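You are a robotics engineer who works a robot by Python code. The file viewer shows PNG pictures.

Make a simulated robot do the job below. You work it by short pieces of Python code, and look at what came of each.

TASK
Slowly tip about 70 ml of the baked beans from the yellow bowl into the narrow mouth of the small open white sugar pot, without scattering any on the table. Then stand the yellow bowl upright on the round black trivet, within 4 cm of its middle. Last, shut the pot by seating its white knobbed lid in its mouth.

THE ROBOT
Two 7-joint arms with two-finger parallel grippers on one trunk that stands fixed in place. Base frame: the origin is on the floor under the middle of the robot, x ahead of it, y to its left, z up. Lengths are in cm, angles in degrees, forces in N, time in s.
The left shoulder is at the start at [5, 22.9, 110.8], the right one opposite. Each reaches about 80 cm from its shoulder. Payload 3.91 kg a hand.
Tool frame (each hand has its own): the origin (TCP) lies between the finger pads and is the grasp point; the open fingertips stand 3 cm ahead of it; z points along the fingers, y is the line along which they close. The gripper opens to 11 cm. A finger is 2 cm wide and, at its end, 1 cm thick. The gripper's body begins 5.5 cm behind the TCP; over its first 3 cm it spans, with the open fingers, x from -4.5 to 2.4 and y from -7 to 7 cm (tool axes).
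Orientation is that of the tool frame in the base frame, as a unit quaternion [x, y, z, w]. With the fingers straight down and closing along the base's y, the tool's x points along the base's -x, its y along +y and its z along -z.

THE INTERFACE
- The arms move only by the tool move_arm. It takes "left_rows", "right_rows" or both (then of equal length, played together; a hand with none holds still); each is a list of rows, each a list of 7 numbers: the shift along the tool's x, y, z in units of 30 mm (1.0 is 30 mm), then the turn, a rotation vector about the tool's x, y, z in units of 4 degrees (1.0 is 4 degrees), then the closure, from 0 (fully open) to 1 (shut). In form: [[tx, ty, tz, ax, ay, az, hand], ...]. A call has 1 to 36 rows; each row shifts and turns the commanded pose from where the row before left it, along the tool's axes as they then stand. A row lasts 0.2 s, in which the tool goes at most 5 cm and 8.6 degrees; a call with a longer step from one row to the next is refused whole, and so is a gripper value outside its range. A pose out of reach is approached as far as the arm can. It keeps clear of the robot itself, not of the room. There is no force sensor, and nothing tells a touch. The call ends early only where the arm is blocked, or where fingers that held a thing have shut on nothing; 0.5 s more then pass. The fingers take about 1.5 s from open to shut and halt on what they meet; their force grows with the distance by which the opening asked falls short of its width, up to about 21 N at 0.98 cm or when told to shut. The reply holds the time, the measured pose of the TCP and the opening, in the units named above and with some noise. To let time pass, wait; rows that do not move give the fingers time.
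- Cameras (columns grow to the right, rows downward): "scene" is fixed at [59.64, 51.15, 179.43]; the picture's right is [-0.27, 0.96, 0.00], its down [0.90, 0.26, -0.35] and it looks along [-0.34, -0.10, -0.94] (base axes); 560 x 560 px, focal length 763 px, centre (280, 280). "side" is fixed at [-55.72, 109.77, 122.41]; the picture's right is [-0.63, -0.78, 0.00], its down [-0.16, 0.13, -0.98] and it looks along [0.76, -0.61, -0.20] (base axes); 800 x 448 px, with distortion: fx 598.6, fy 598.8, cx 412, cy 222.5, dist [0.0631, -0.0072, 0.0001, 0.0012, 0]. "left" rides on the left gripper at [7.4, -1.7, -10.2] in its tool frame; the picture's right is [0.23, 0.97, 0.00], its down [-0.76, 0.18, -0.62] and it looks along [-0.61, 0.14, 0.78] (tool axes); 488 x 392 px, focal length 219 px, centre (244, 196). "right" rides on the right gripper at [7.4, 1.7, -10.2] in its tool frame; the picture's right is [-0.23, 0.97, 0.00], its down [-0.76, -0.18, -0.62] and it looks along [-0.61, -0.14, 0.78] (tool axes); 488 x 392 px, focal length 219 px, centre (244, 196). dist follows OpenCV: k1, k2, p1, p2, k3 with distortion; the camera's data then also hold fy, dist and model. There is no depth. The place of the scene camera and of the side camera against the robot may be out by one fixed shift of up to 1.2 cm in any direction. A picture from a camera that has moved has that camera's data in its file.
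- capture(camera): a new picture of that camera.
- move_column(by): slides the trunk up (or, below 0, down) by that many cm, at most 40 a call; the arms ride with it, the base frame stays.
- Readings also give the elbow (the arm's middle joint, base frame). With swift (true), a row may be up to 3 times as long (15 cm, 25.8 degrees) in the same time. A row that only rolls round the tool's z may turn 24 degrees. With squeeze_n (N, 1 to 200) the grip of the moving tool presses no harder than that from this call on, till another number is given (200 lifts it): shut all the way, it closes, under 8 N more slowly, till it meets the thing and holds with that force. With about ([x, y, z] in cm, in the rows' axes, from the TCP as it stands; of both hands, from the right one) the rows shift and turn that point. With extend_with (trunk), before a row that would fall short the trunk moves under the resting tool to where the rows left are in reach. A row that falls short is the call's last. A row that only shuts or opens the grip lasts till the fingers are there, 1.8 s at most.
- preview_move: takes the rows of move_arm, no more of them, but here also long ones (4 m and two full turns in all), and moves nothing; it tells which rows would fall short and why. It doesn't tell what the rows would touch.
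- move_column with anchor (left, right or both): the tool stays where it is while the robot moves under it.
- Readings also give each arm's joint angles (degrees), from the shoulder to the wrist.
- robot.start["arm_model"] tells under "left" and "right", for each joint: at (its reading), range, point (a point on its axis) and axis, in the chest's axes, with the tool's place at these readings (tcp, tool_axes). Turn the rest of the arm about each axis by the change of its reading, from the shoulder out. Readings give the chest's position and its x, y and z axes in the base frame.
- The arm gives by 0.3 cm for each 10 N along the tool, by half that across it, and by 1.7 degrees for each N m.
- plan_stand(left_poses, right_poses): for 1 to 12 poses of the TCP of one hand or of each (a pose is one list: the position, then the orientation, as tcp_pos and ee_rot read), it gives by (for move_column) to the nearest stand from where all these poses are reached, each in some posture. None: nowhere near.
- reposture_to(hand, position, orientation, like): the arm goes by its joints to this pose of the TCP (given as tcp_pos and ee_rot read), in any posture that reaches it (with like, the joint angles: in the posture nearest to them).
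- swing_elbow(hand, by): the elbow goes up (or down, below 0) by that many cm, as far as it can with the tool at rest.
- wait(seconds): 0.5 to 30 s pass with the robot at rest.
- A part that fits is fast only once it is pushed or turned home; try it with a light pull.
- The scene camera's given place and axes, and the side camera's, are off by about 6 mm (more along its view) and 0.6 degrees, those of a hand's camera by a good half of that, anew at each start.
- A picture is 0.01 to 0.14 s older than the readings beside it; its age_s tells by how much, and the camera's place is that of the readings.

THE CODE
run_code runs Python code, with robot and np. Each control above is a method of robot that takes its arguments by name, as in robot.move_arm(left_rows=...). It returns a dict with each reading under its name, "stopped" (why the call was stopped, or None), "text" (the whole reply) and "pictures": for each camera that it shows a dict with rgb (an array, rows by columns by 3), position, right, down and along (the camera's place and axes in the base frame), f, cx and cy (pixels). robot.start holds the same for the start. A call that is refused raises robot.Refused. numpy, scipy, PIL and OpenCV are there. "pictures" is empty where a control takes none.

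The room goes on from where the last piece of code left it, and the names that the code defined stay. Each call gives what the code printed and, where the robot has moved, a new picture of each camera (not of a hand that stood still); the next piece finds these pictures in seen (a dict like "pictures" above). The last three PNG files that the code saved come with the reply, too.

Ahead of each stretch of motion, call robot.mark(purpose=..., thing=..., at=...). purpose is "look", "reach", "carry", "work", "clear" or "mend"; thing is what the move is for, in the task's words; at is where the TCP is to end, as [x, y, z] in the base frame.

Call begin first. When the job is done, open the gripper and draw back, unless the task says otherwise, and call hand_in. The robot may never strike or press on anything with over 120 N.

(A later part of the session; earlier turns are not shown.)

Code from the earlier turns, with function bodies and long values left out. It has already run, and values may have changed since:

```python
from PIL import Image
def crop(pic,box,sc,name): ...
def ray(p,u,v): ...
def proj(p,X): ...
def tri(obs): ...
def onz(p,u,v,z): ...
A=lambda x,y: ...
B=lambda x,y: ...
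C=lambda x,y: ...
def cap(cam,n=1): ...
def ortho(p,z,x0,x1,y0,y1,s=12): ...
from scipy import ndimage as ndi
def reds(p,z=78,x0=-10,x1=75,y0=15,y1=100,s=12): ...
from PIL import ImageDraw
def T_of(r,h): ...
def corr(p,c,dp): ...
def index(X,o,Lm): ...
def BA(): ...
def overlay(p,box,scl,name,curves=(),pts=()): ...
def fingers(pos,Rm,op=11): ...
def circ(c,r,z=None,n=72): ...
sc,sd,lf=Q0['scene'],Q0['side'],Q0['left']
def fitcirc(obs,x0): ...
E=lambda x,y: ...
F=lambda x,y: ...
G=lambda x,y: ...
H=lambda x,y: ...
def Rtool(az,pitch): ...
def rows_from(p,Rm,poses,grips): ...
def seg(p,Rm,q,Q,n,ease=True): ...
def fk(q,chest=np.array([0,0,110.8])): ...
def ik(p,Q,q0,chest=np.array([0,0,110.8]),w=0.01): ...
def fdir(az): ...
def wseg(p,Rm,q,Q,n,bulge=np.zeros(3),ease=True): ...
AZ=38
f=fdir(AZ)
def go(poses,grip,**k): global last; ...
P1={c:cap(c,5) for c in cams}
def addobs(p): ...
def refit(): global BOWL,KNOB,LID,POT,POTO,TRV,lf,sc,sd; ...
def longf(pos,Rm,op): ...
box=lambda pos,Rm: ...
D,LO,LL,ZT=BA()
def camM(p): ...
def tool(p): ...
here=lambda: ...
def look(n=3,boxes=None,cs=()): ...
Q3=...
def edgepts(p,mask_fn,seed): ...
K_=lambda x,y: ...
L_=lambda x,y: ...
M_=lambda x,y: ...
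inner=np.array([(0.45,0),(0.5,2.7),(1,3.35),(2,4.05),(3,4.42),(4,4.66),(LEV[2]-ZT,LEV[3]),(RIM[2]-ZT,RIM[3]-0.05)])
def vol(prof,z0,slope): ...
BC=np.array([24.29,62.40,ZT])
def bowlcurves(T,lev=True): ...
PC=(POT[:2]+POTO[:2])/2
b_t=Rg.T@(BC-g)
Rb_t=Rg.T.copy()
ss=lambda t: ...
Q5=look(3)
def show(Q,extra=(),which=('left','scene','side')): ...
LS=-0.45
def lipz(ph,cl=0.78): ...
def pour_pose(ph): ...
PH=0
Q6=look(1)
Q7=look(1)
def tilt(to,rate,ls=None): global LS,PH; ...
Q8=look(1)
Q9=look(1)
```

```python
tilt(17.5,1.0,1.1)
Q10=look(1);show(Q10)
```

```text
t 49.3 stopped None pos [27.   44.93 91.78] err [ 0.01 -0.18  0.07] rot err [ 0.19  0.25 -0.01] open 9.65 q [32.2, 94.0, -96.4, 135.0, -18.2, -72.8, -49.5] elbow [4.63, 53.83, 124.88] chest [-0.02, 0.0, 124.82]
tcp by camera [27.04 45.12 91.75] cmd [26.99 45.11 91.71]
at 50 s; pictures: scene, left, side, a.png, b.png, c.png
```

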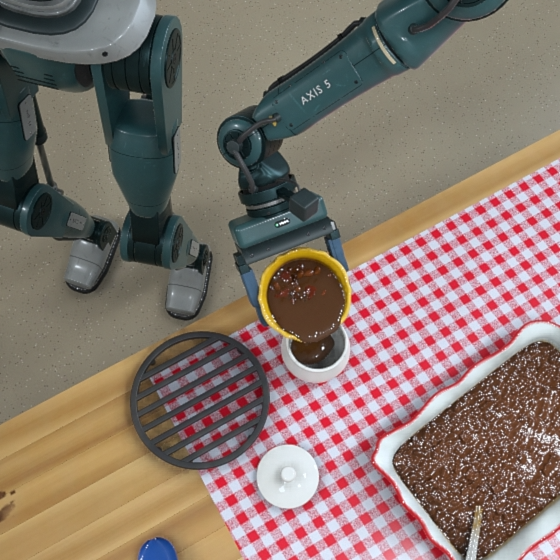

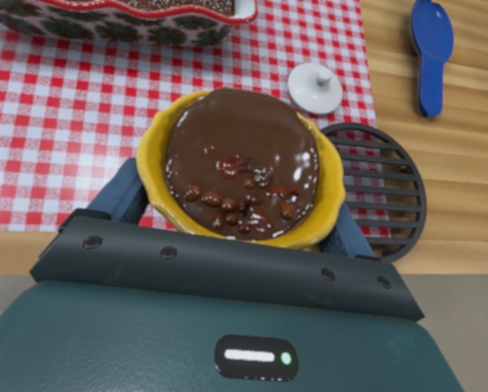

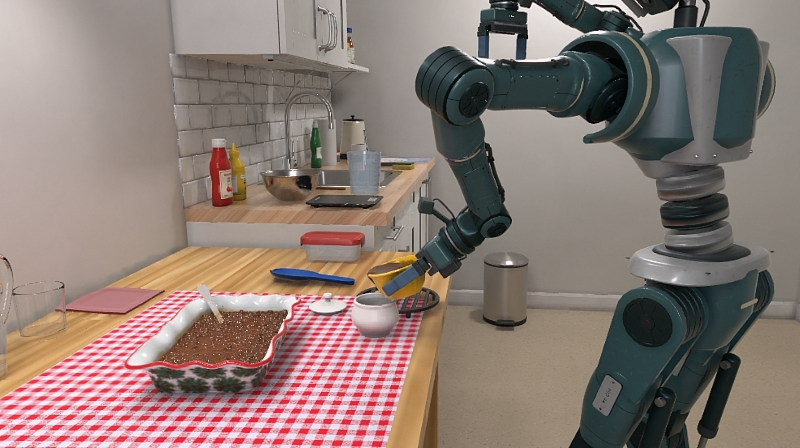

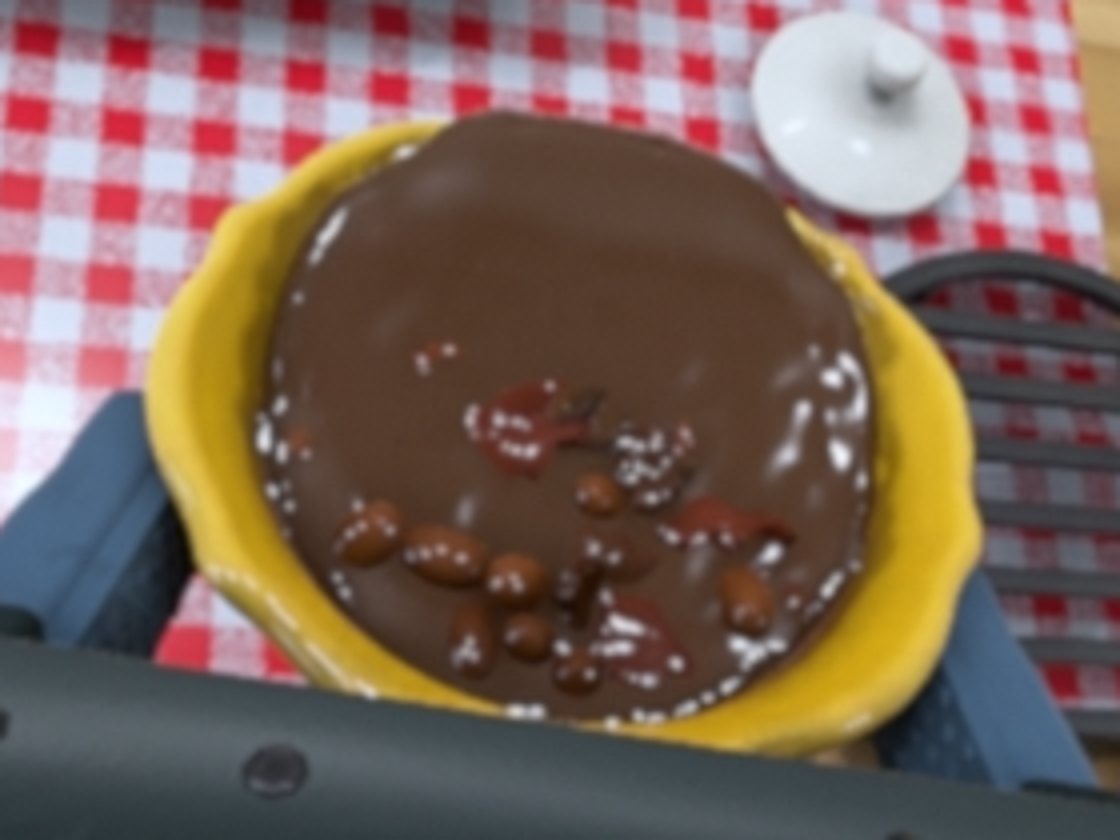

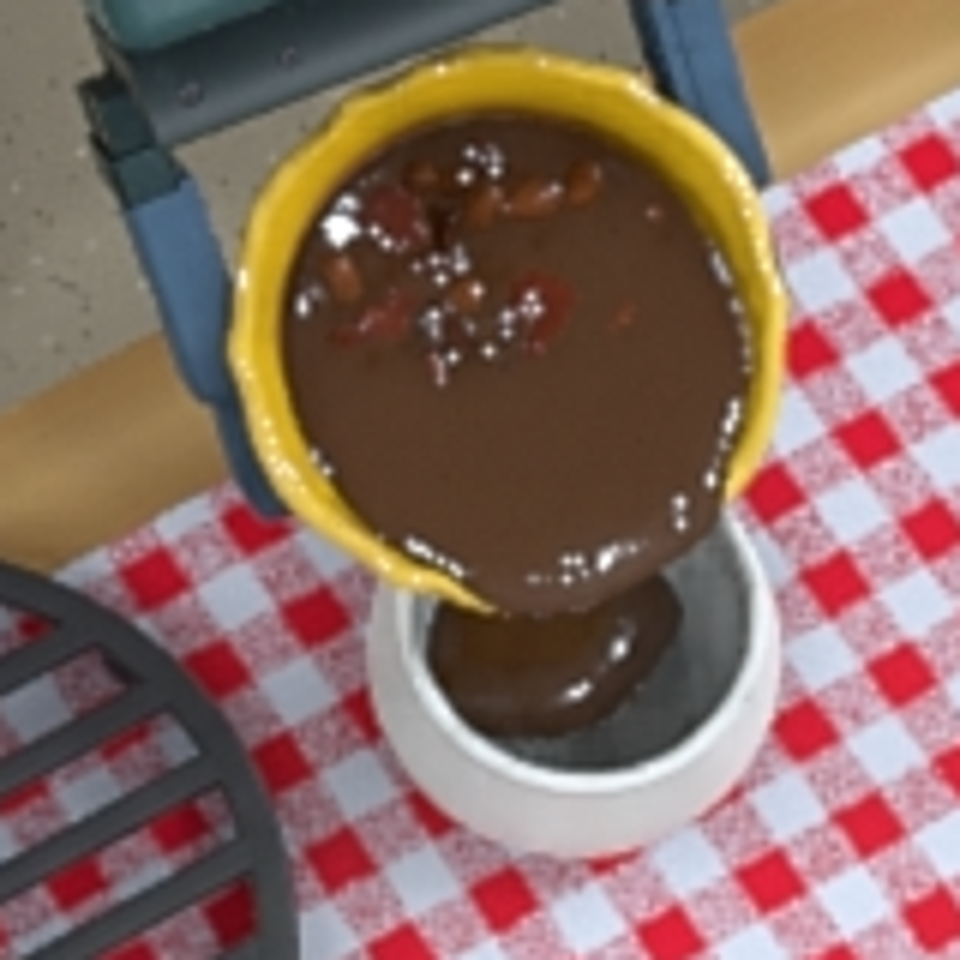

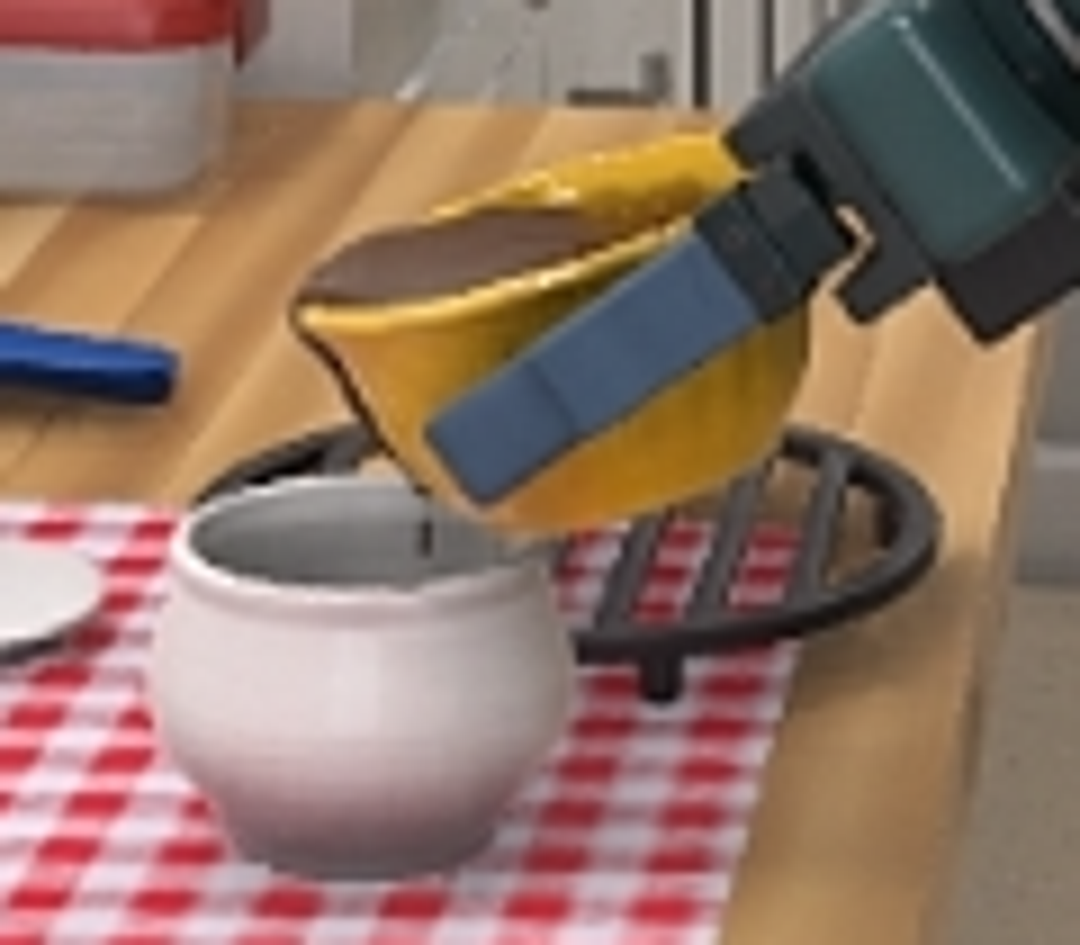

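```python
def bowlT(ph,ls):
    global LS
    k=LS;LS=ls;p,M=pour_pose(ph);LS=k;return p+M@b_t,M@Rb_t
def contour(p,c0,rmax):
    im=p['rgb'].astype(float);y=im[...,1]-im[...,2];out=[];rs=np.arange(0,rmax,0.1)
    for a in np.radians(np.arange(0,360,5)):
        u=c0[0]+rs*np.cos(a);v=c0[1]+rs*np.sin(a);s=ndi.map_coordinates(y,[v-.5,u-.5],order=1)
        k=np.nonzero(s>80)[0]
        if len(k)==0: continue
        k=k[0];top=s[k:k+20].max();th=(top+18)/2;j=k+int(np.argmax(s[k:k+20]))
        while j>0 and s[j]>th: j-=1
        out.append((u[j],v[j]))
    return np.array(out)
def camin(p,o,Rb):
    q=dict(p);q['position']=Rb.T@(p['position']-o)
    for k in('right','down','along'): q[k]=Rb.T@p[k]
    return q
LB=camin(Q3['left'],BC,np.eye(3))
def frame(Q,ph,ls):
    o,Rb=bowlT(ph,ls);fr={}
    for c,rm in(('left',115),('scene',50),('side',32)):
        q=dict(LB,rgb=Q[c]['rgb']) if c=='left' else camin(Q[c],o,Rb)
        c0=proj(q,np.r_[f[:2]*(1.0 if c!='side' else 1.5)+(0 if c!='side' else 2*fdir(-35)[:2]),5.0])[0]
        fr[c]=(q,contour(q,c0,rm))
    return fr
def hit(q,uv,prof):
    out=[]
    for u,v in uv:
        o,d=ray(q,u,v);hs=np.linspace(5.75,0.5,526);X=o+d*((hs-o[2])/d[2])[:,None]
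        ins=np.linalg.norm(X[:,:2],axis=1)<np.interp(hs,*prof.T)
        k=np.nonzero(ins[:-1]&~ins[1:])[0]
        if len(k): out.append(X[k[0]])
    return np.array(out)
Q11=look(1)
FR={'0':frame(Q5,0,-.45),'8':frame(Q6,8,-.45),'11':frame(Q7,11,-.45),'14a':frame(Q8,14,.4),'14b':frame(Q9,14,.4),'17a':frame(Q10,17.5,1.1),'17b':frame(Q11,17.5,1.1)}
def plotfr(FR,prof,name):
    W=Image.new('RGB',(1500,700),'white');dr=ImageDraw.Draw(W);cols=['black','red','green','blue','orange','magenta','cyan','brown','gray','purple']
    for i,c in enumerate(['left','scene','side']):
        for h in np.arange(1,6.1,.5): dr.line([(i*500,650-(h-1)*120),(i*500+490,650-(h-1)*120)],fill='#ddd');dr.text((i*500,650-(h-1)*120),str(h),fill='black')
        dr.line([(i*500+250,0),(i*500+250,700)],fill='#ddd')
        for j,((k,fr),col) in enumerate(zip(FR.items(),cols)):
            dr.text((60+40*j,680),k,fill=col)
            for X in hit(*fr[c],prof):
                u=i*500+250+42*(X@f);v=650-(X[2]-1)*120
                if X@fdir(AZ+90)>0: dr.ellipse([u-2,v-2,u+2,v+2],fill=col)
                else: dr.rectangle([u-2,v-2,u+2,v+2],outline=col)
    W.save(name)
show(Q11,which=('scene','side'));plotfr(FR,inner,'a.png')
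```

```text
tcp by camera [27.04 45.12 91.75] cmd [26.99 45.11 91.71]
at 54 s; pictures: b.png, c.png, a.png
```

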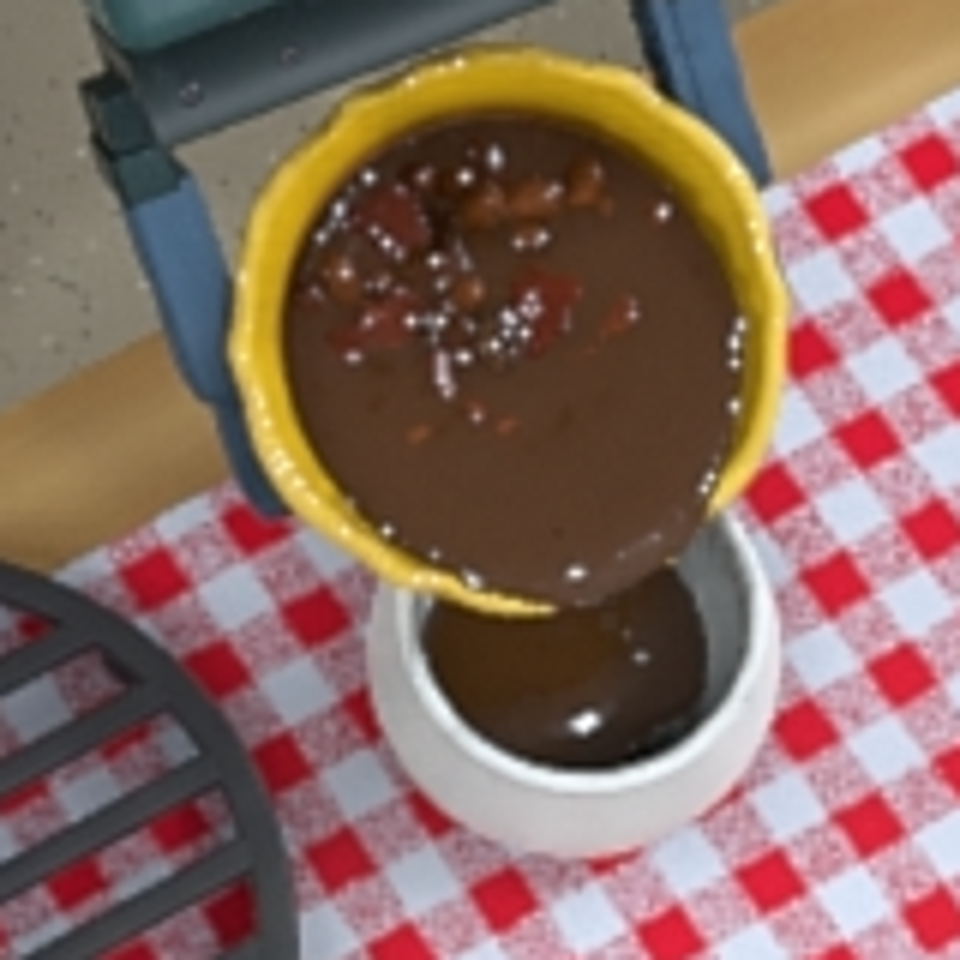

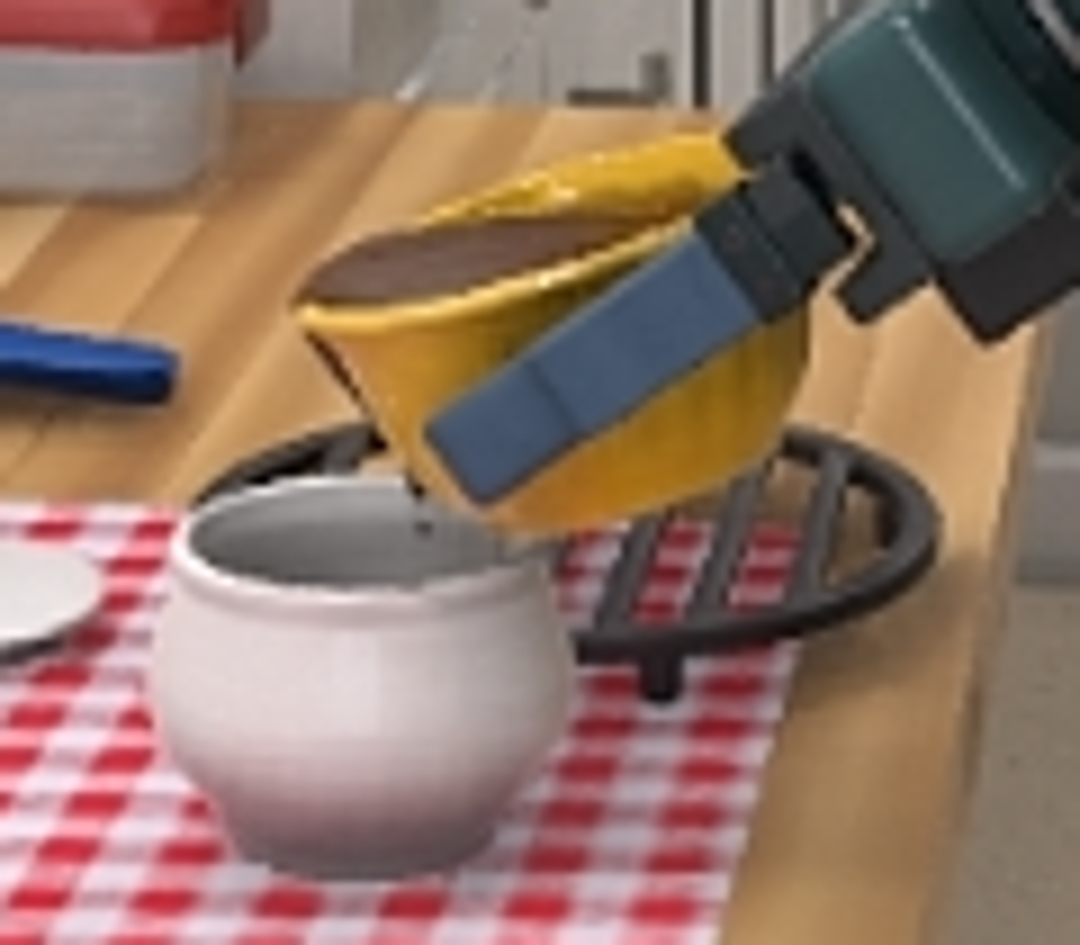

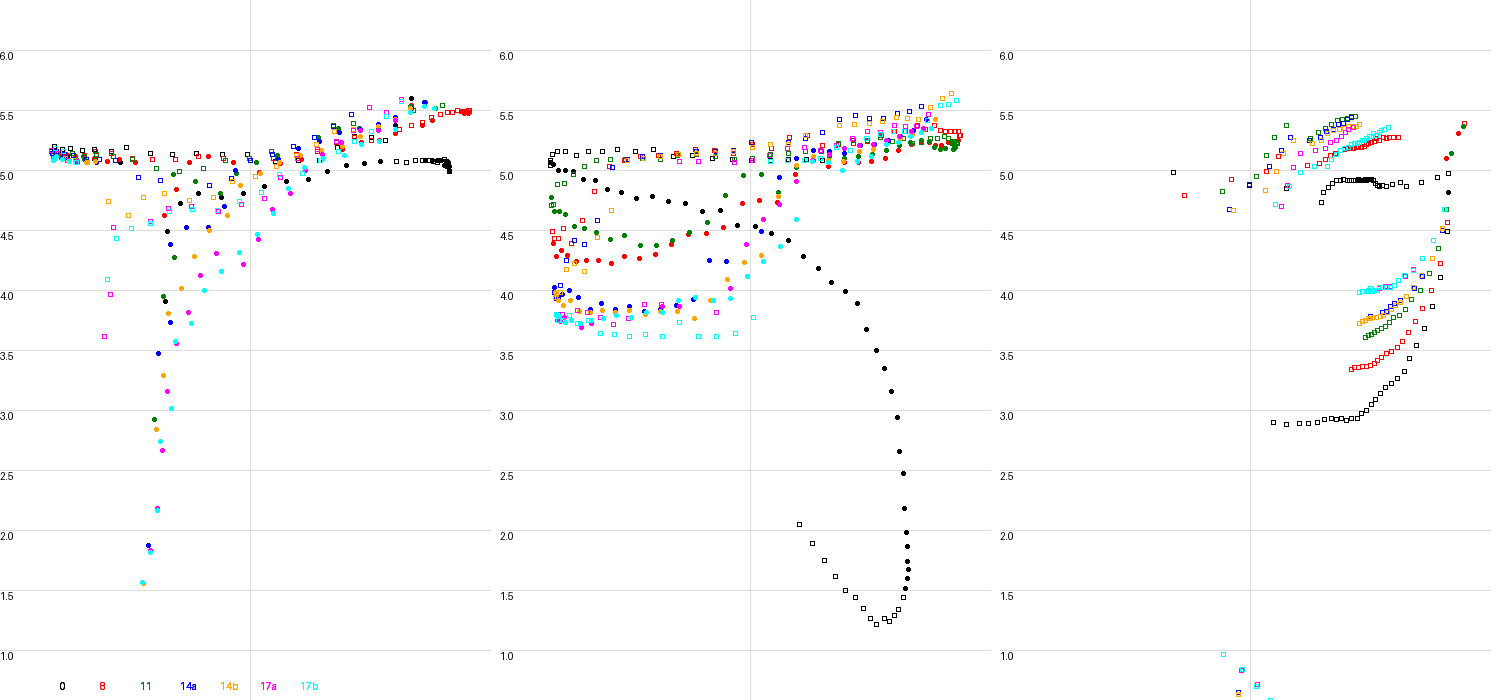

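```python
tilt(22,0.75,1.1)
Q12=look(1);show(Q12)
```

```text
t 64.3 stopped None pos [27.08 45.06 92.06] err [ 0.08 -0.06  0.09] rot err [0.32 0.29 0.13] open 9.63 q [33.3, 96.6, -94.1, 136.3, -11.5, -67.9, -53.2] elbow [4.03, 53.84, 125.97] chest [-0.02, 0.0, 124.82]
tcp by camera [26.95 45.12 92.14] cmd [27.   45.12 91.97]
at 65 s; pictures: scene, left, side, a.png, b.png, c.png
```

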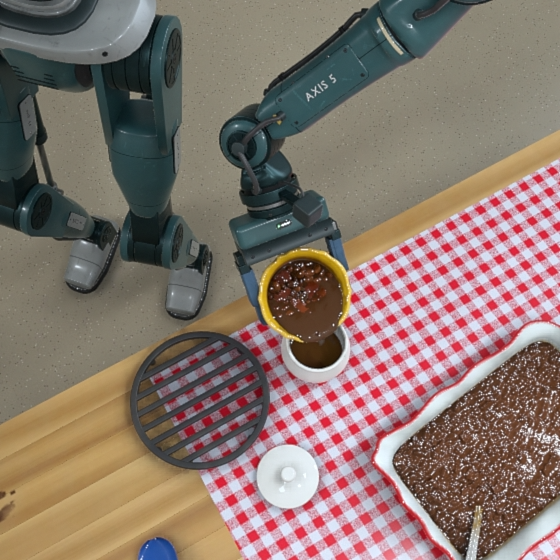

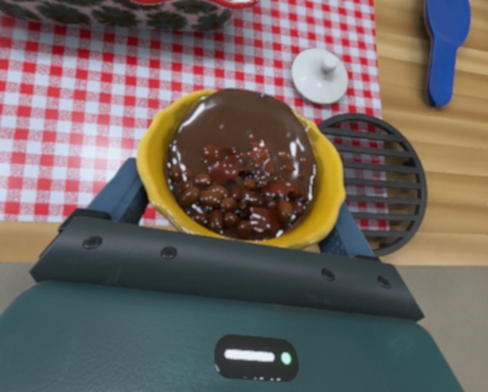

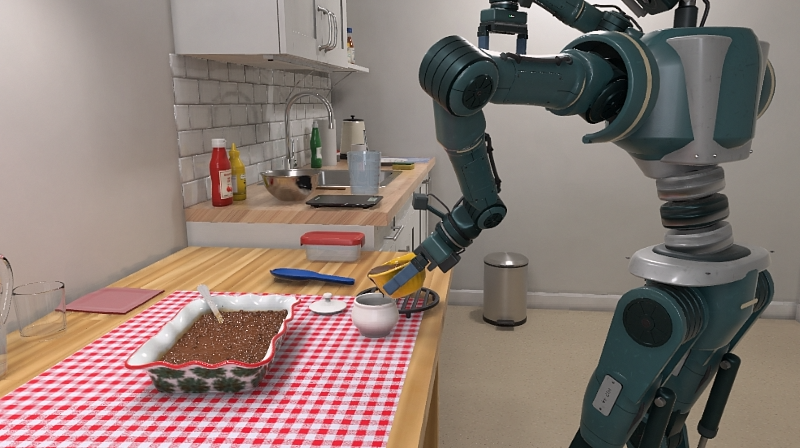

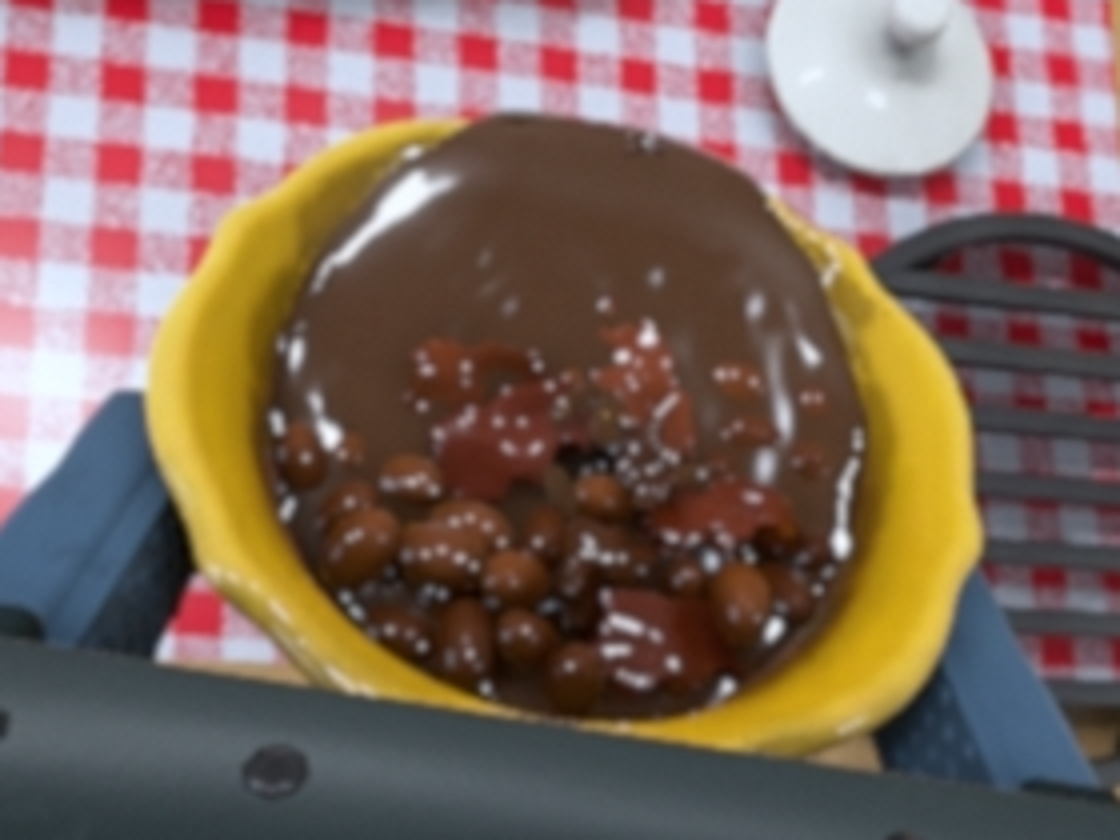

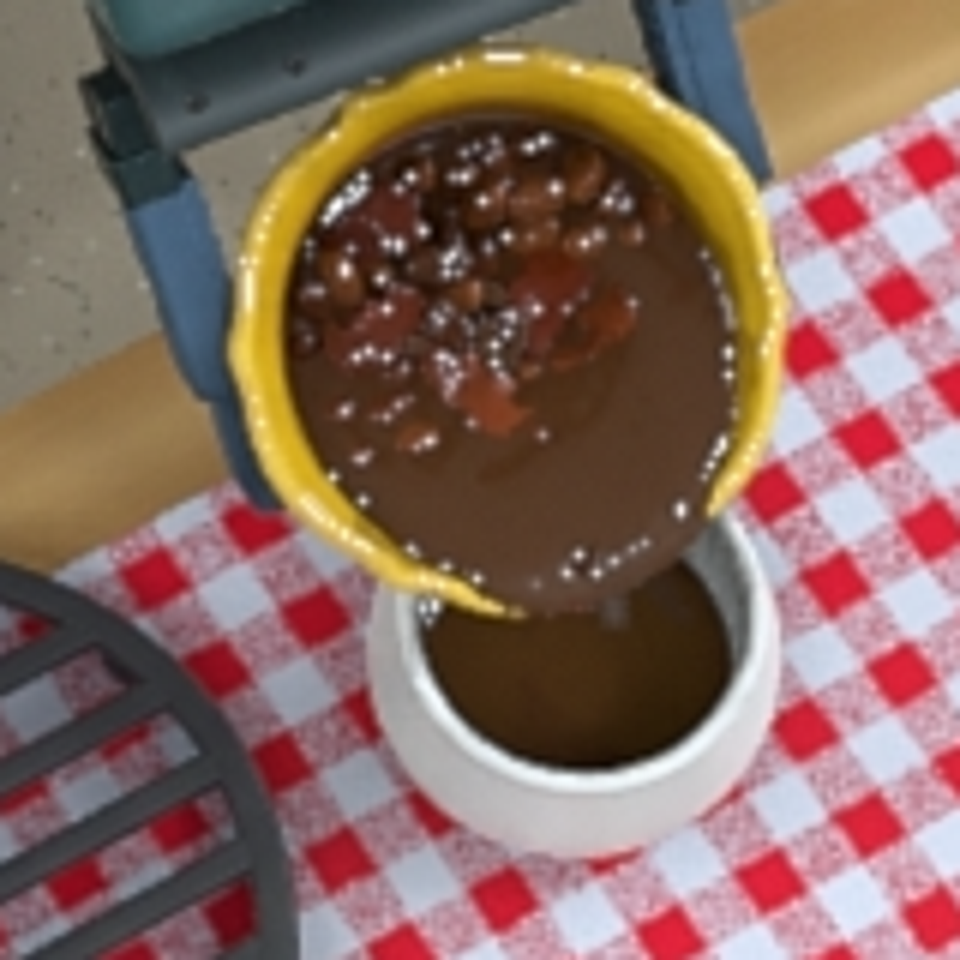

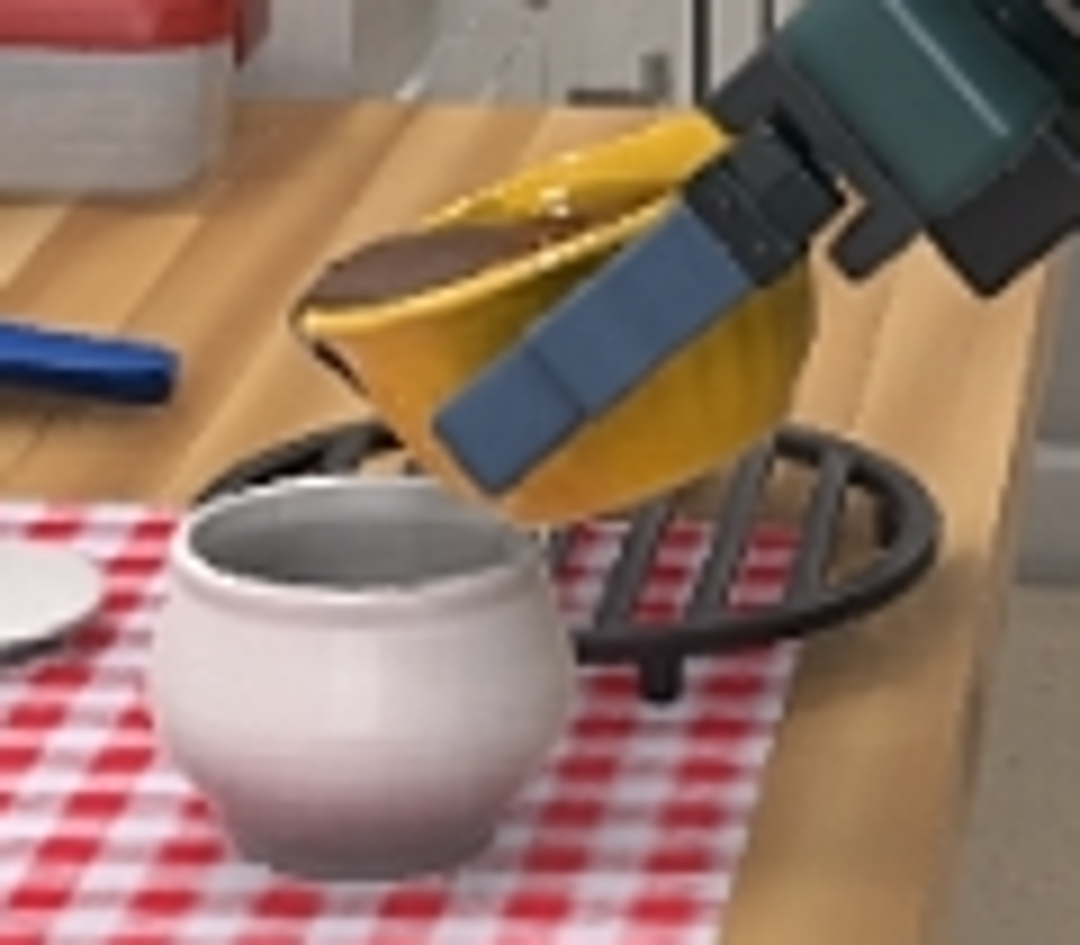

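```python
Q13=look(3)
potp=np.array([(0,2.6),(0.5,2.95),(1,3.35),(1.5,3.75),(2,4.1),(2.5,4.35),(3,4.48),(3.5,4.5),(4,4.42),(5,4.15),(6,3.85),(6.45,3.92)])
cs=[(circ(PC,r,ZT+h),'blue') for h,r in potp]
l1=corr(P1['left'],'left',D['left'])
i1=overlay(l1,(330,110,455,220),7,None,cs);i2=overlay(sd,(345,285,405,345),13,None,cs)
W=Image.new('RGB',(i1.width+i2.width,780));W.paste(i1,(0,0));W.paste(i2,(i1.width,0));W.save('a.png')
ci=[(circ(PC,np.interp(h,*potp.T)-0.45,ZT+h),c) for h,c in [(1,'red'),(1.5,'yellow'),(2,'lime'),(2.5,'cyan'),(3,'blue')]]
W=Image.new('RGB',(1520,1520))
for i,Q in enumerate([Q9,Q11,Q12,Q13]):
    p=dict(Q['scene']);p['rgb']=(255*(p['rgb']/255.)**0.6).astype(np.uint8)
    W.paste(overlay(p,(280,310,356,386),10,None,ci),(760*(i%2),760*(i//2)))
W.save('b.png');show(Q13,which=('side',))
```

```text
tcp by camera [26.95 45.12 92.14] cmd [27.   45.12 91.97]
at 71 s; pictures: a.png, b.png, c.png
```

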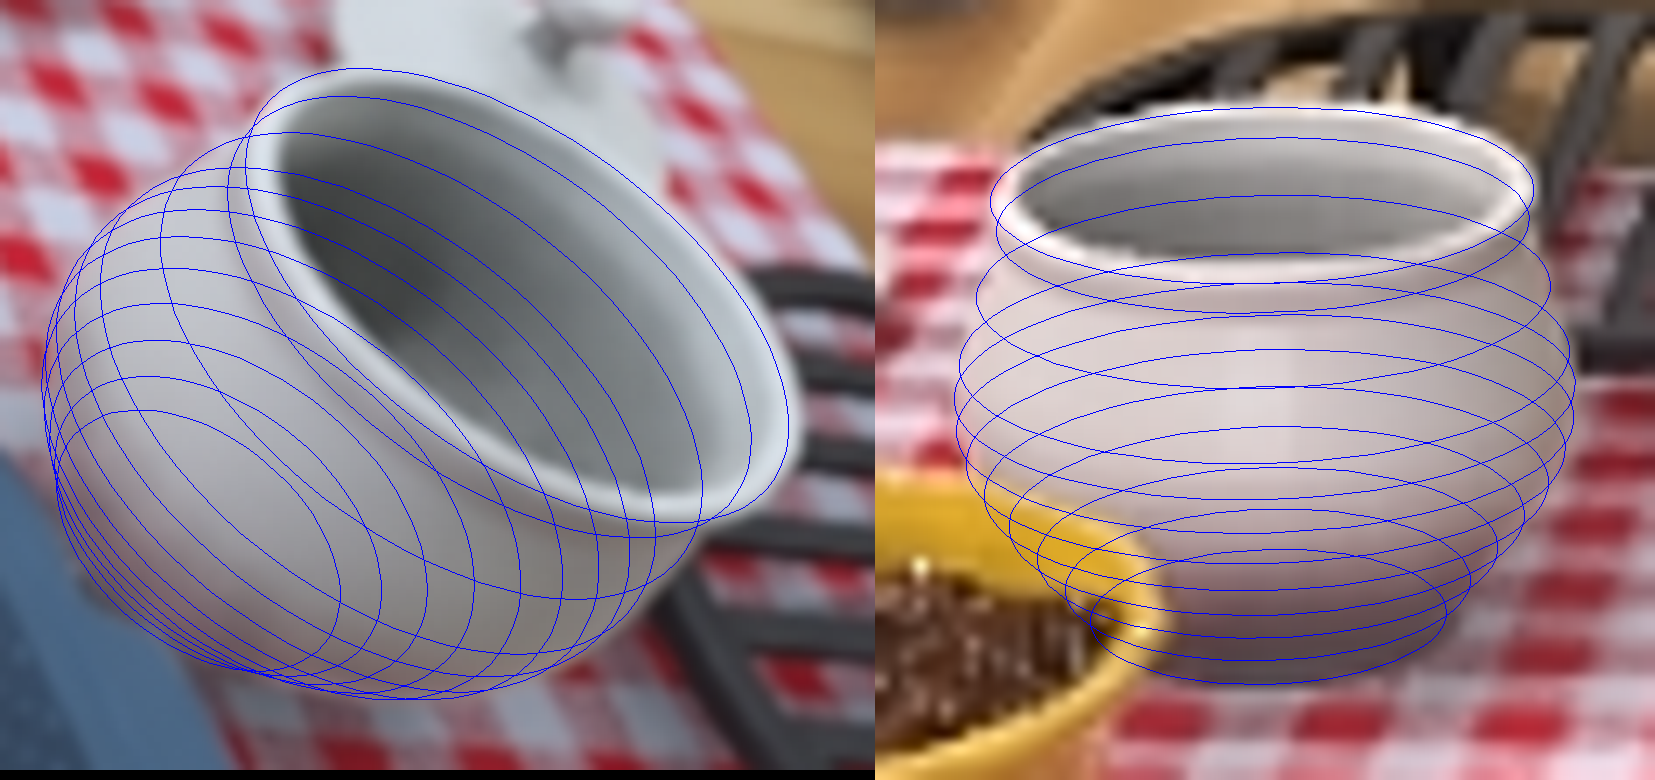

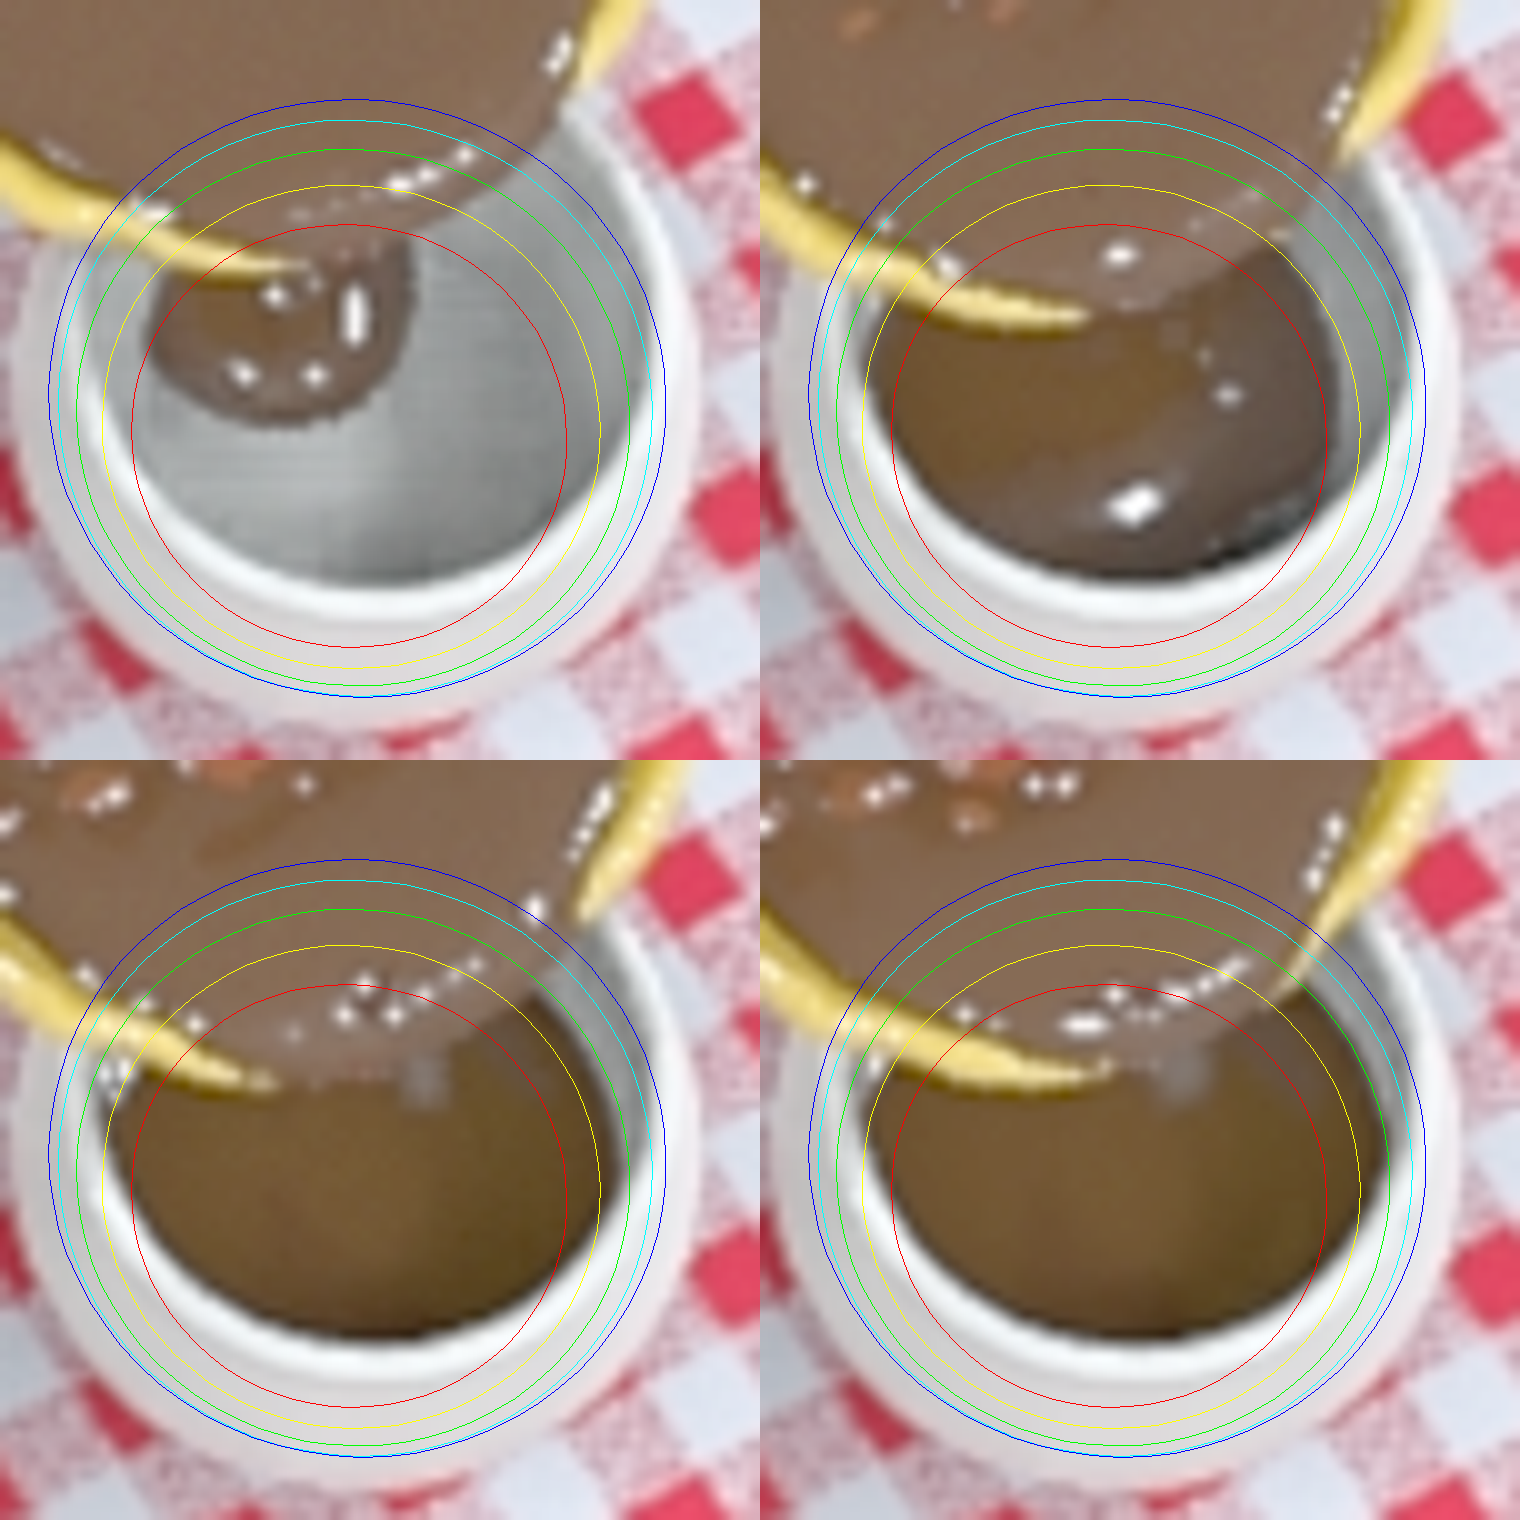

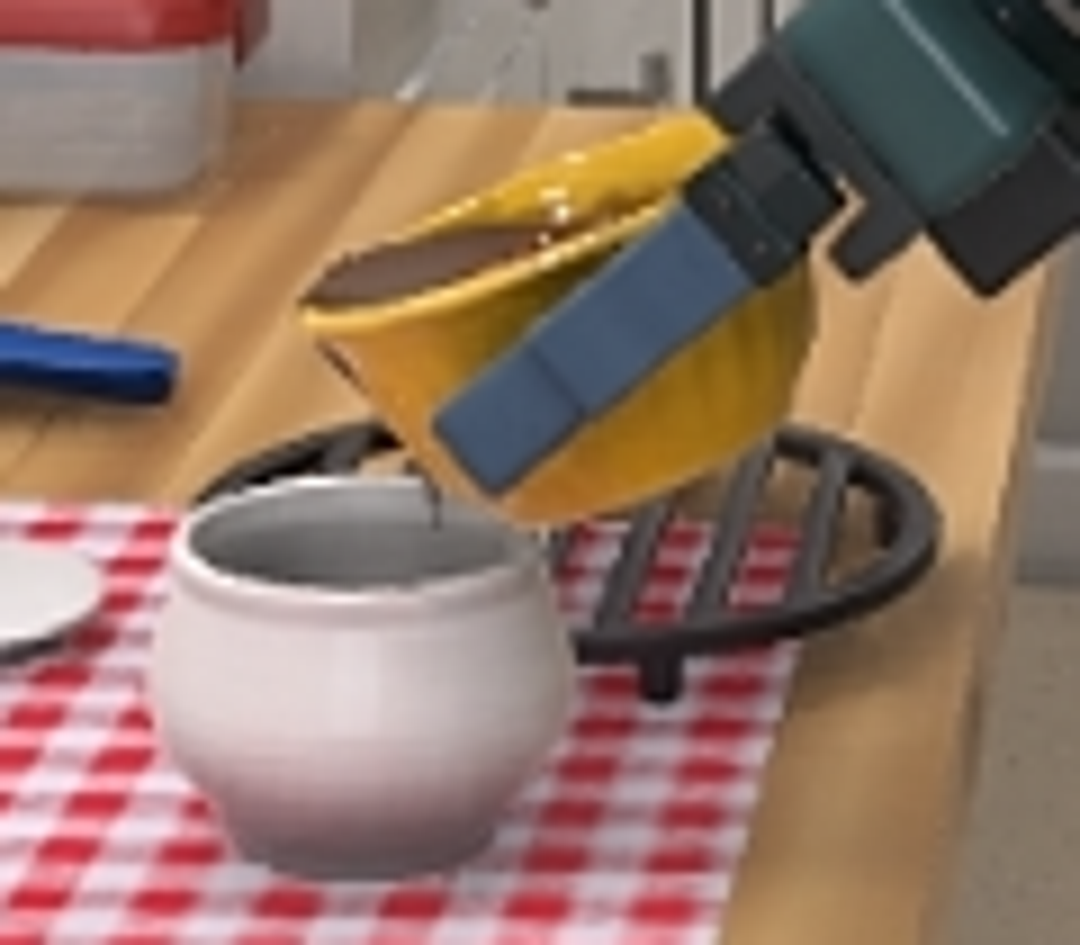

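```python
tilt(26,0.75,1.1)
Q14=look(1);show(Q14,which=('left','side'))
def potview(Qs,name='b.png'):
    W=Image.new('RGB',(760*len(Qs),760))
    for i,Q in enumerate(Qs):
        p=dict(Q['scene']);p['rgb']=(255*(p['rgb']/255.)**0.6).astype(np.uint8)
        W.paste(overlay(p,(280,310,356,386),10,None,ci),(760*i,0))
    W.save(name)
potview([Q13,Q14])
```

```text
t 80.0 stopped None pos [27.13 45.06 92.36] err [ 0.09 -0.08  0.23] rot err [ 0.24  0.01 -0.27] open 9.63 q [34.1, 98.7, -91.9, 136.7, -5.2, -63.6, -56.7] elbow [3.37, 54.09, 126.92] chest [-0.03, 0.0, 124.82]
tcp by camera [26.97 45.2  92.19] cmd [27.04 45.14 92.13]
at 81 s; pictures: scene, left, side, a.png, c.png, b.png
```

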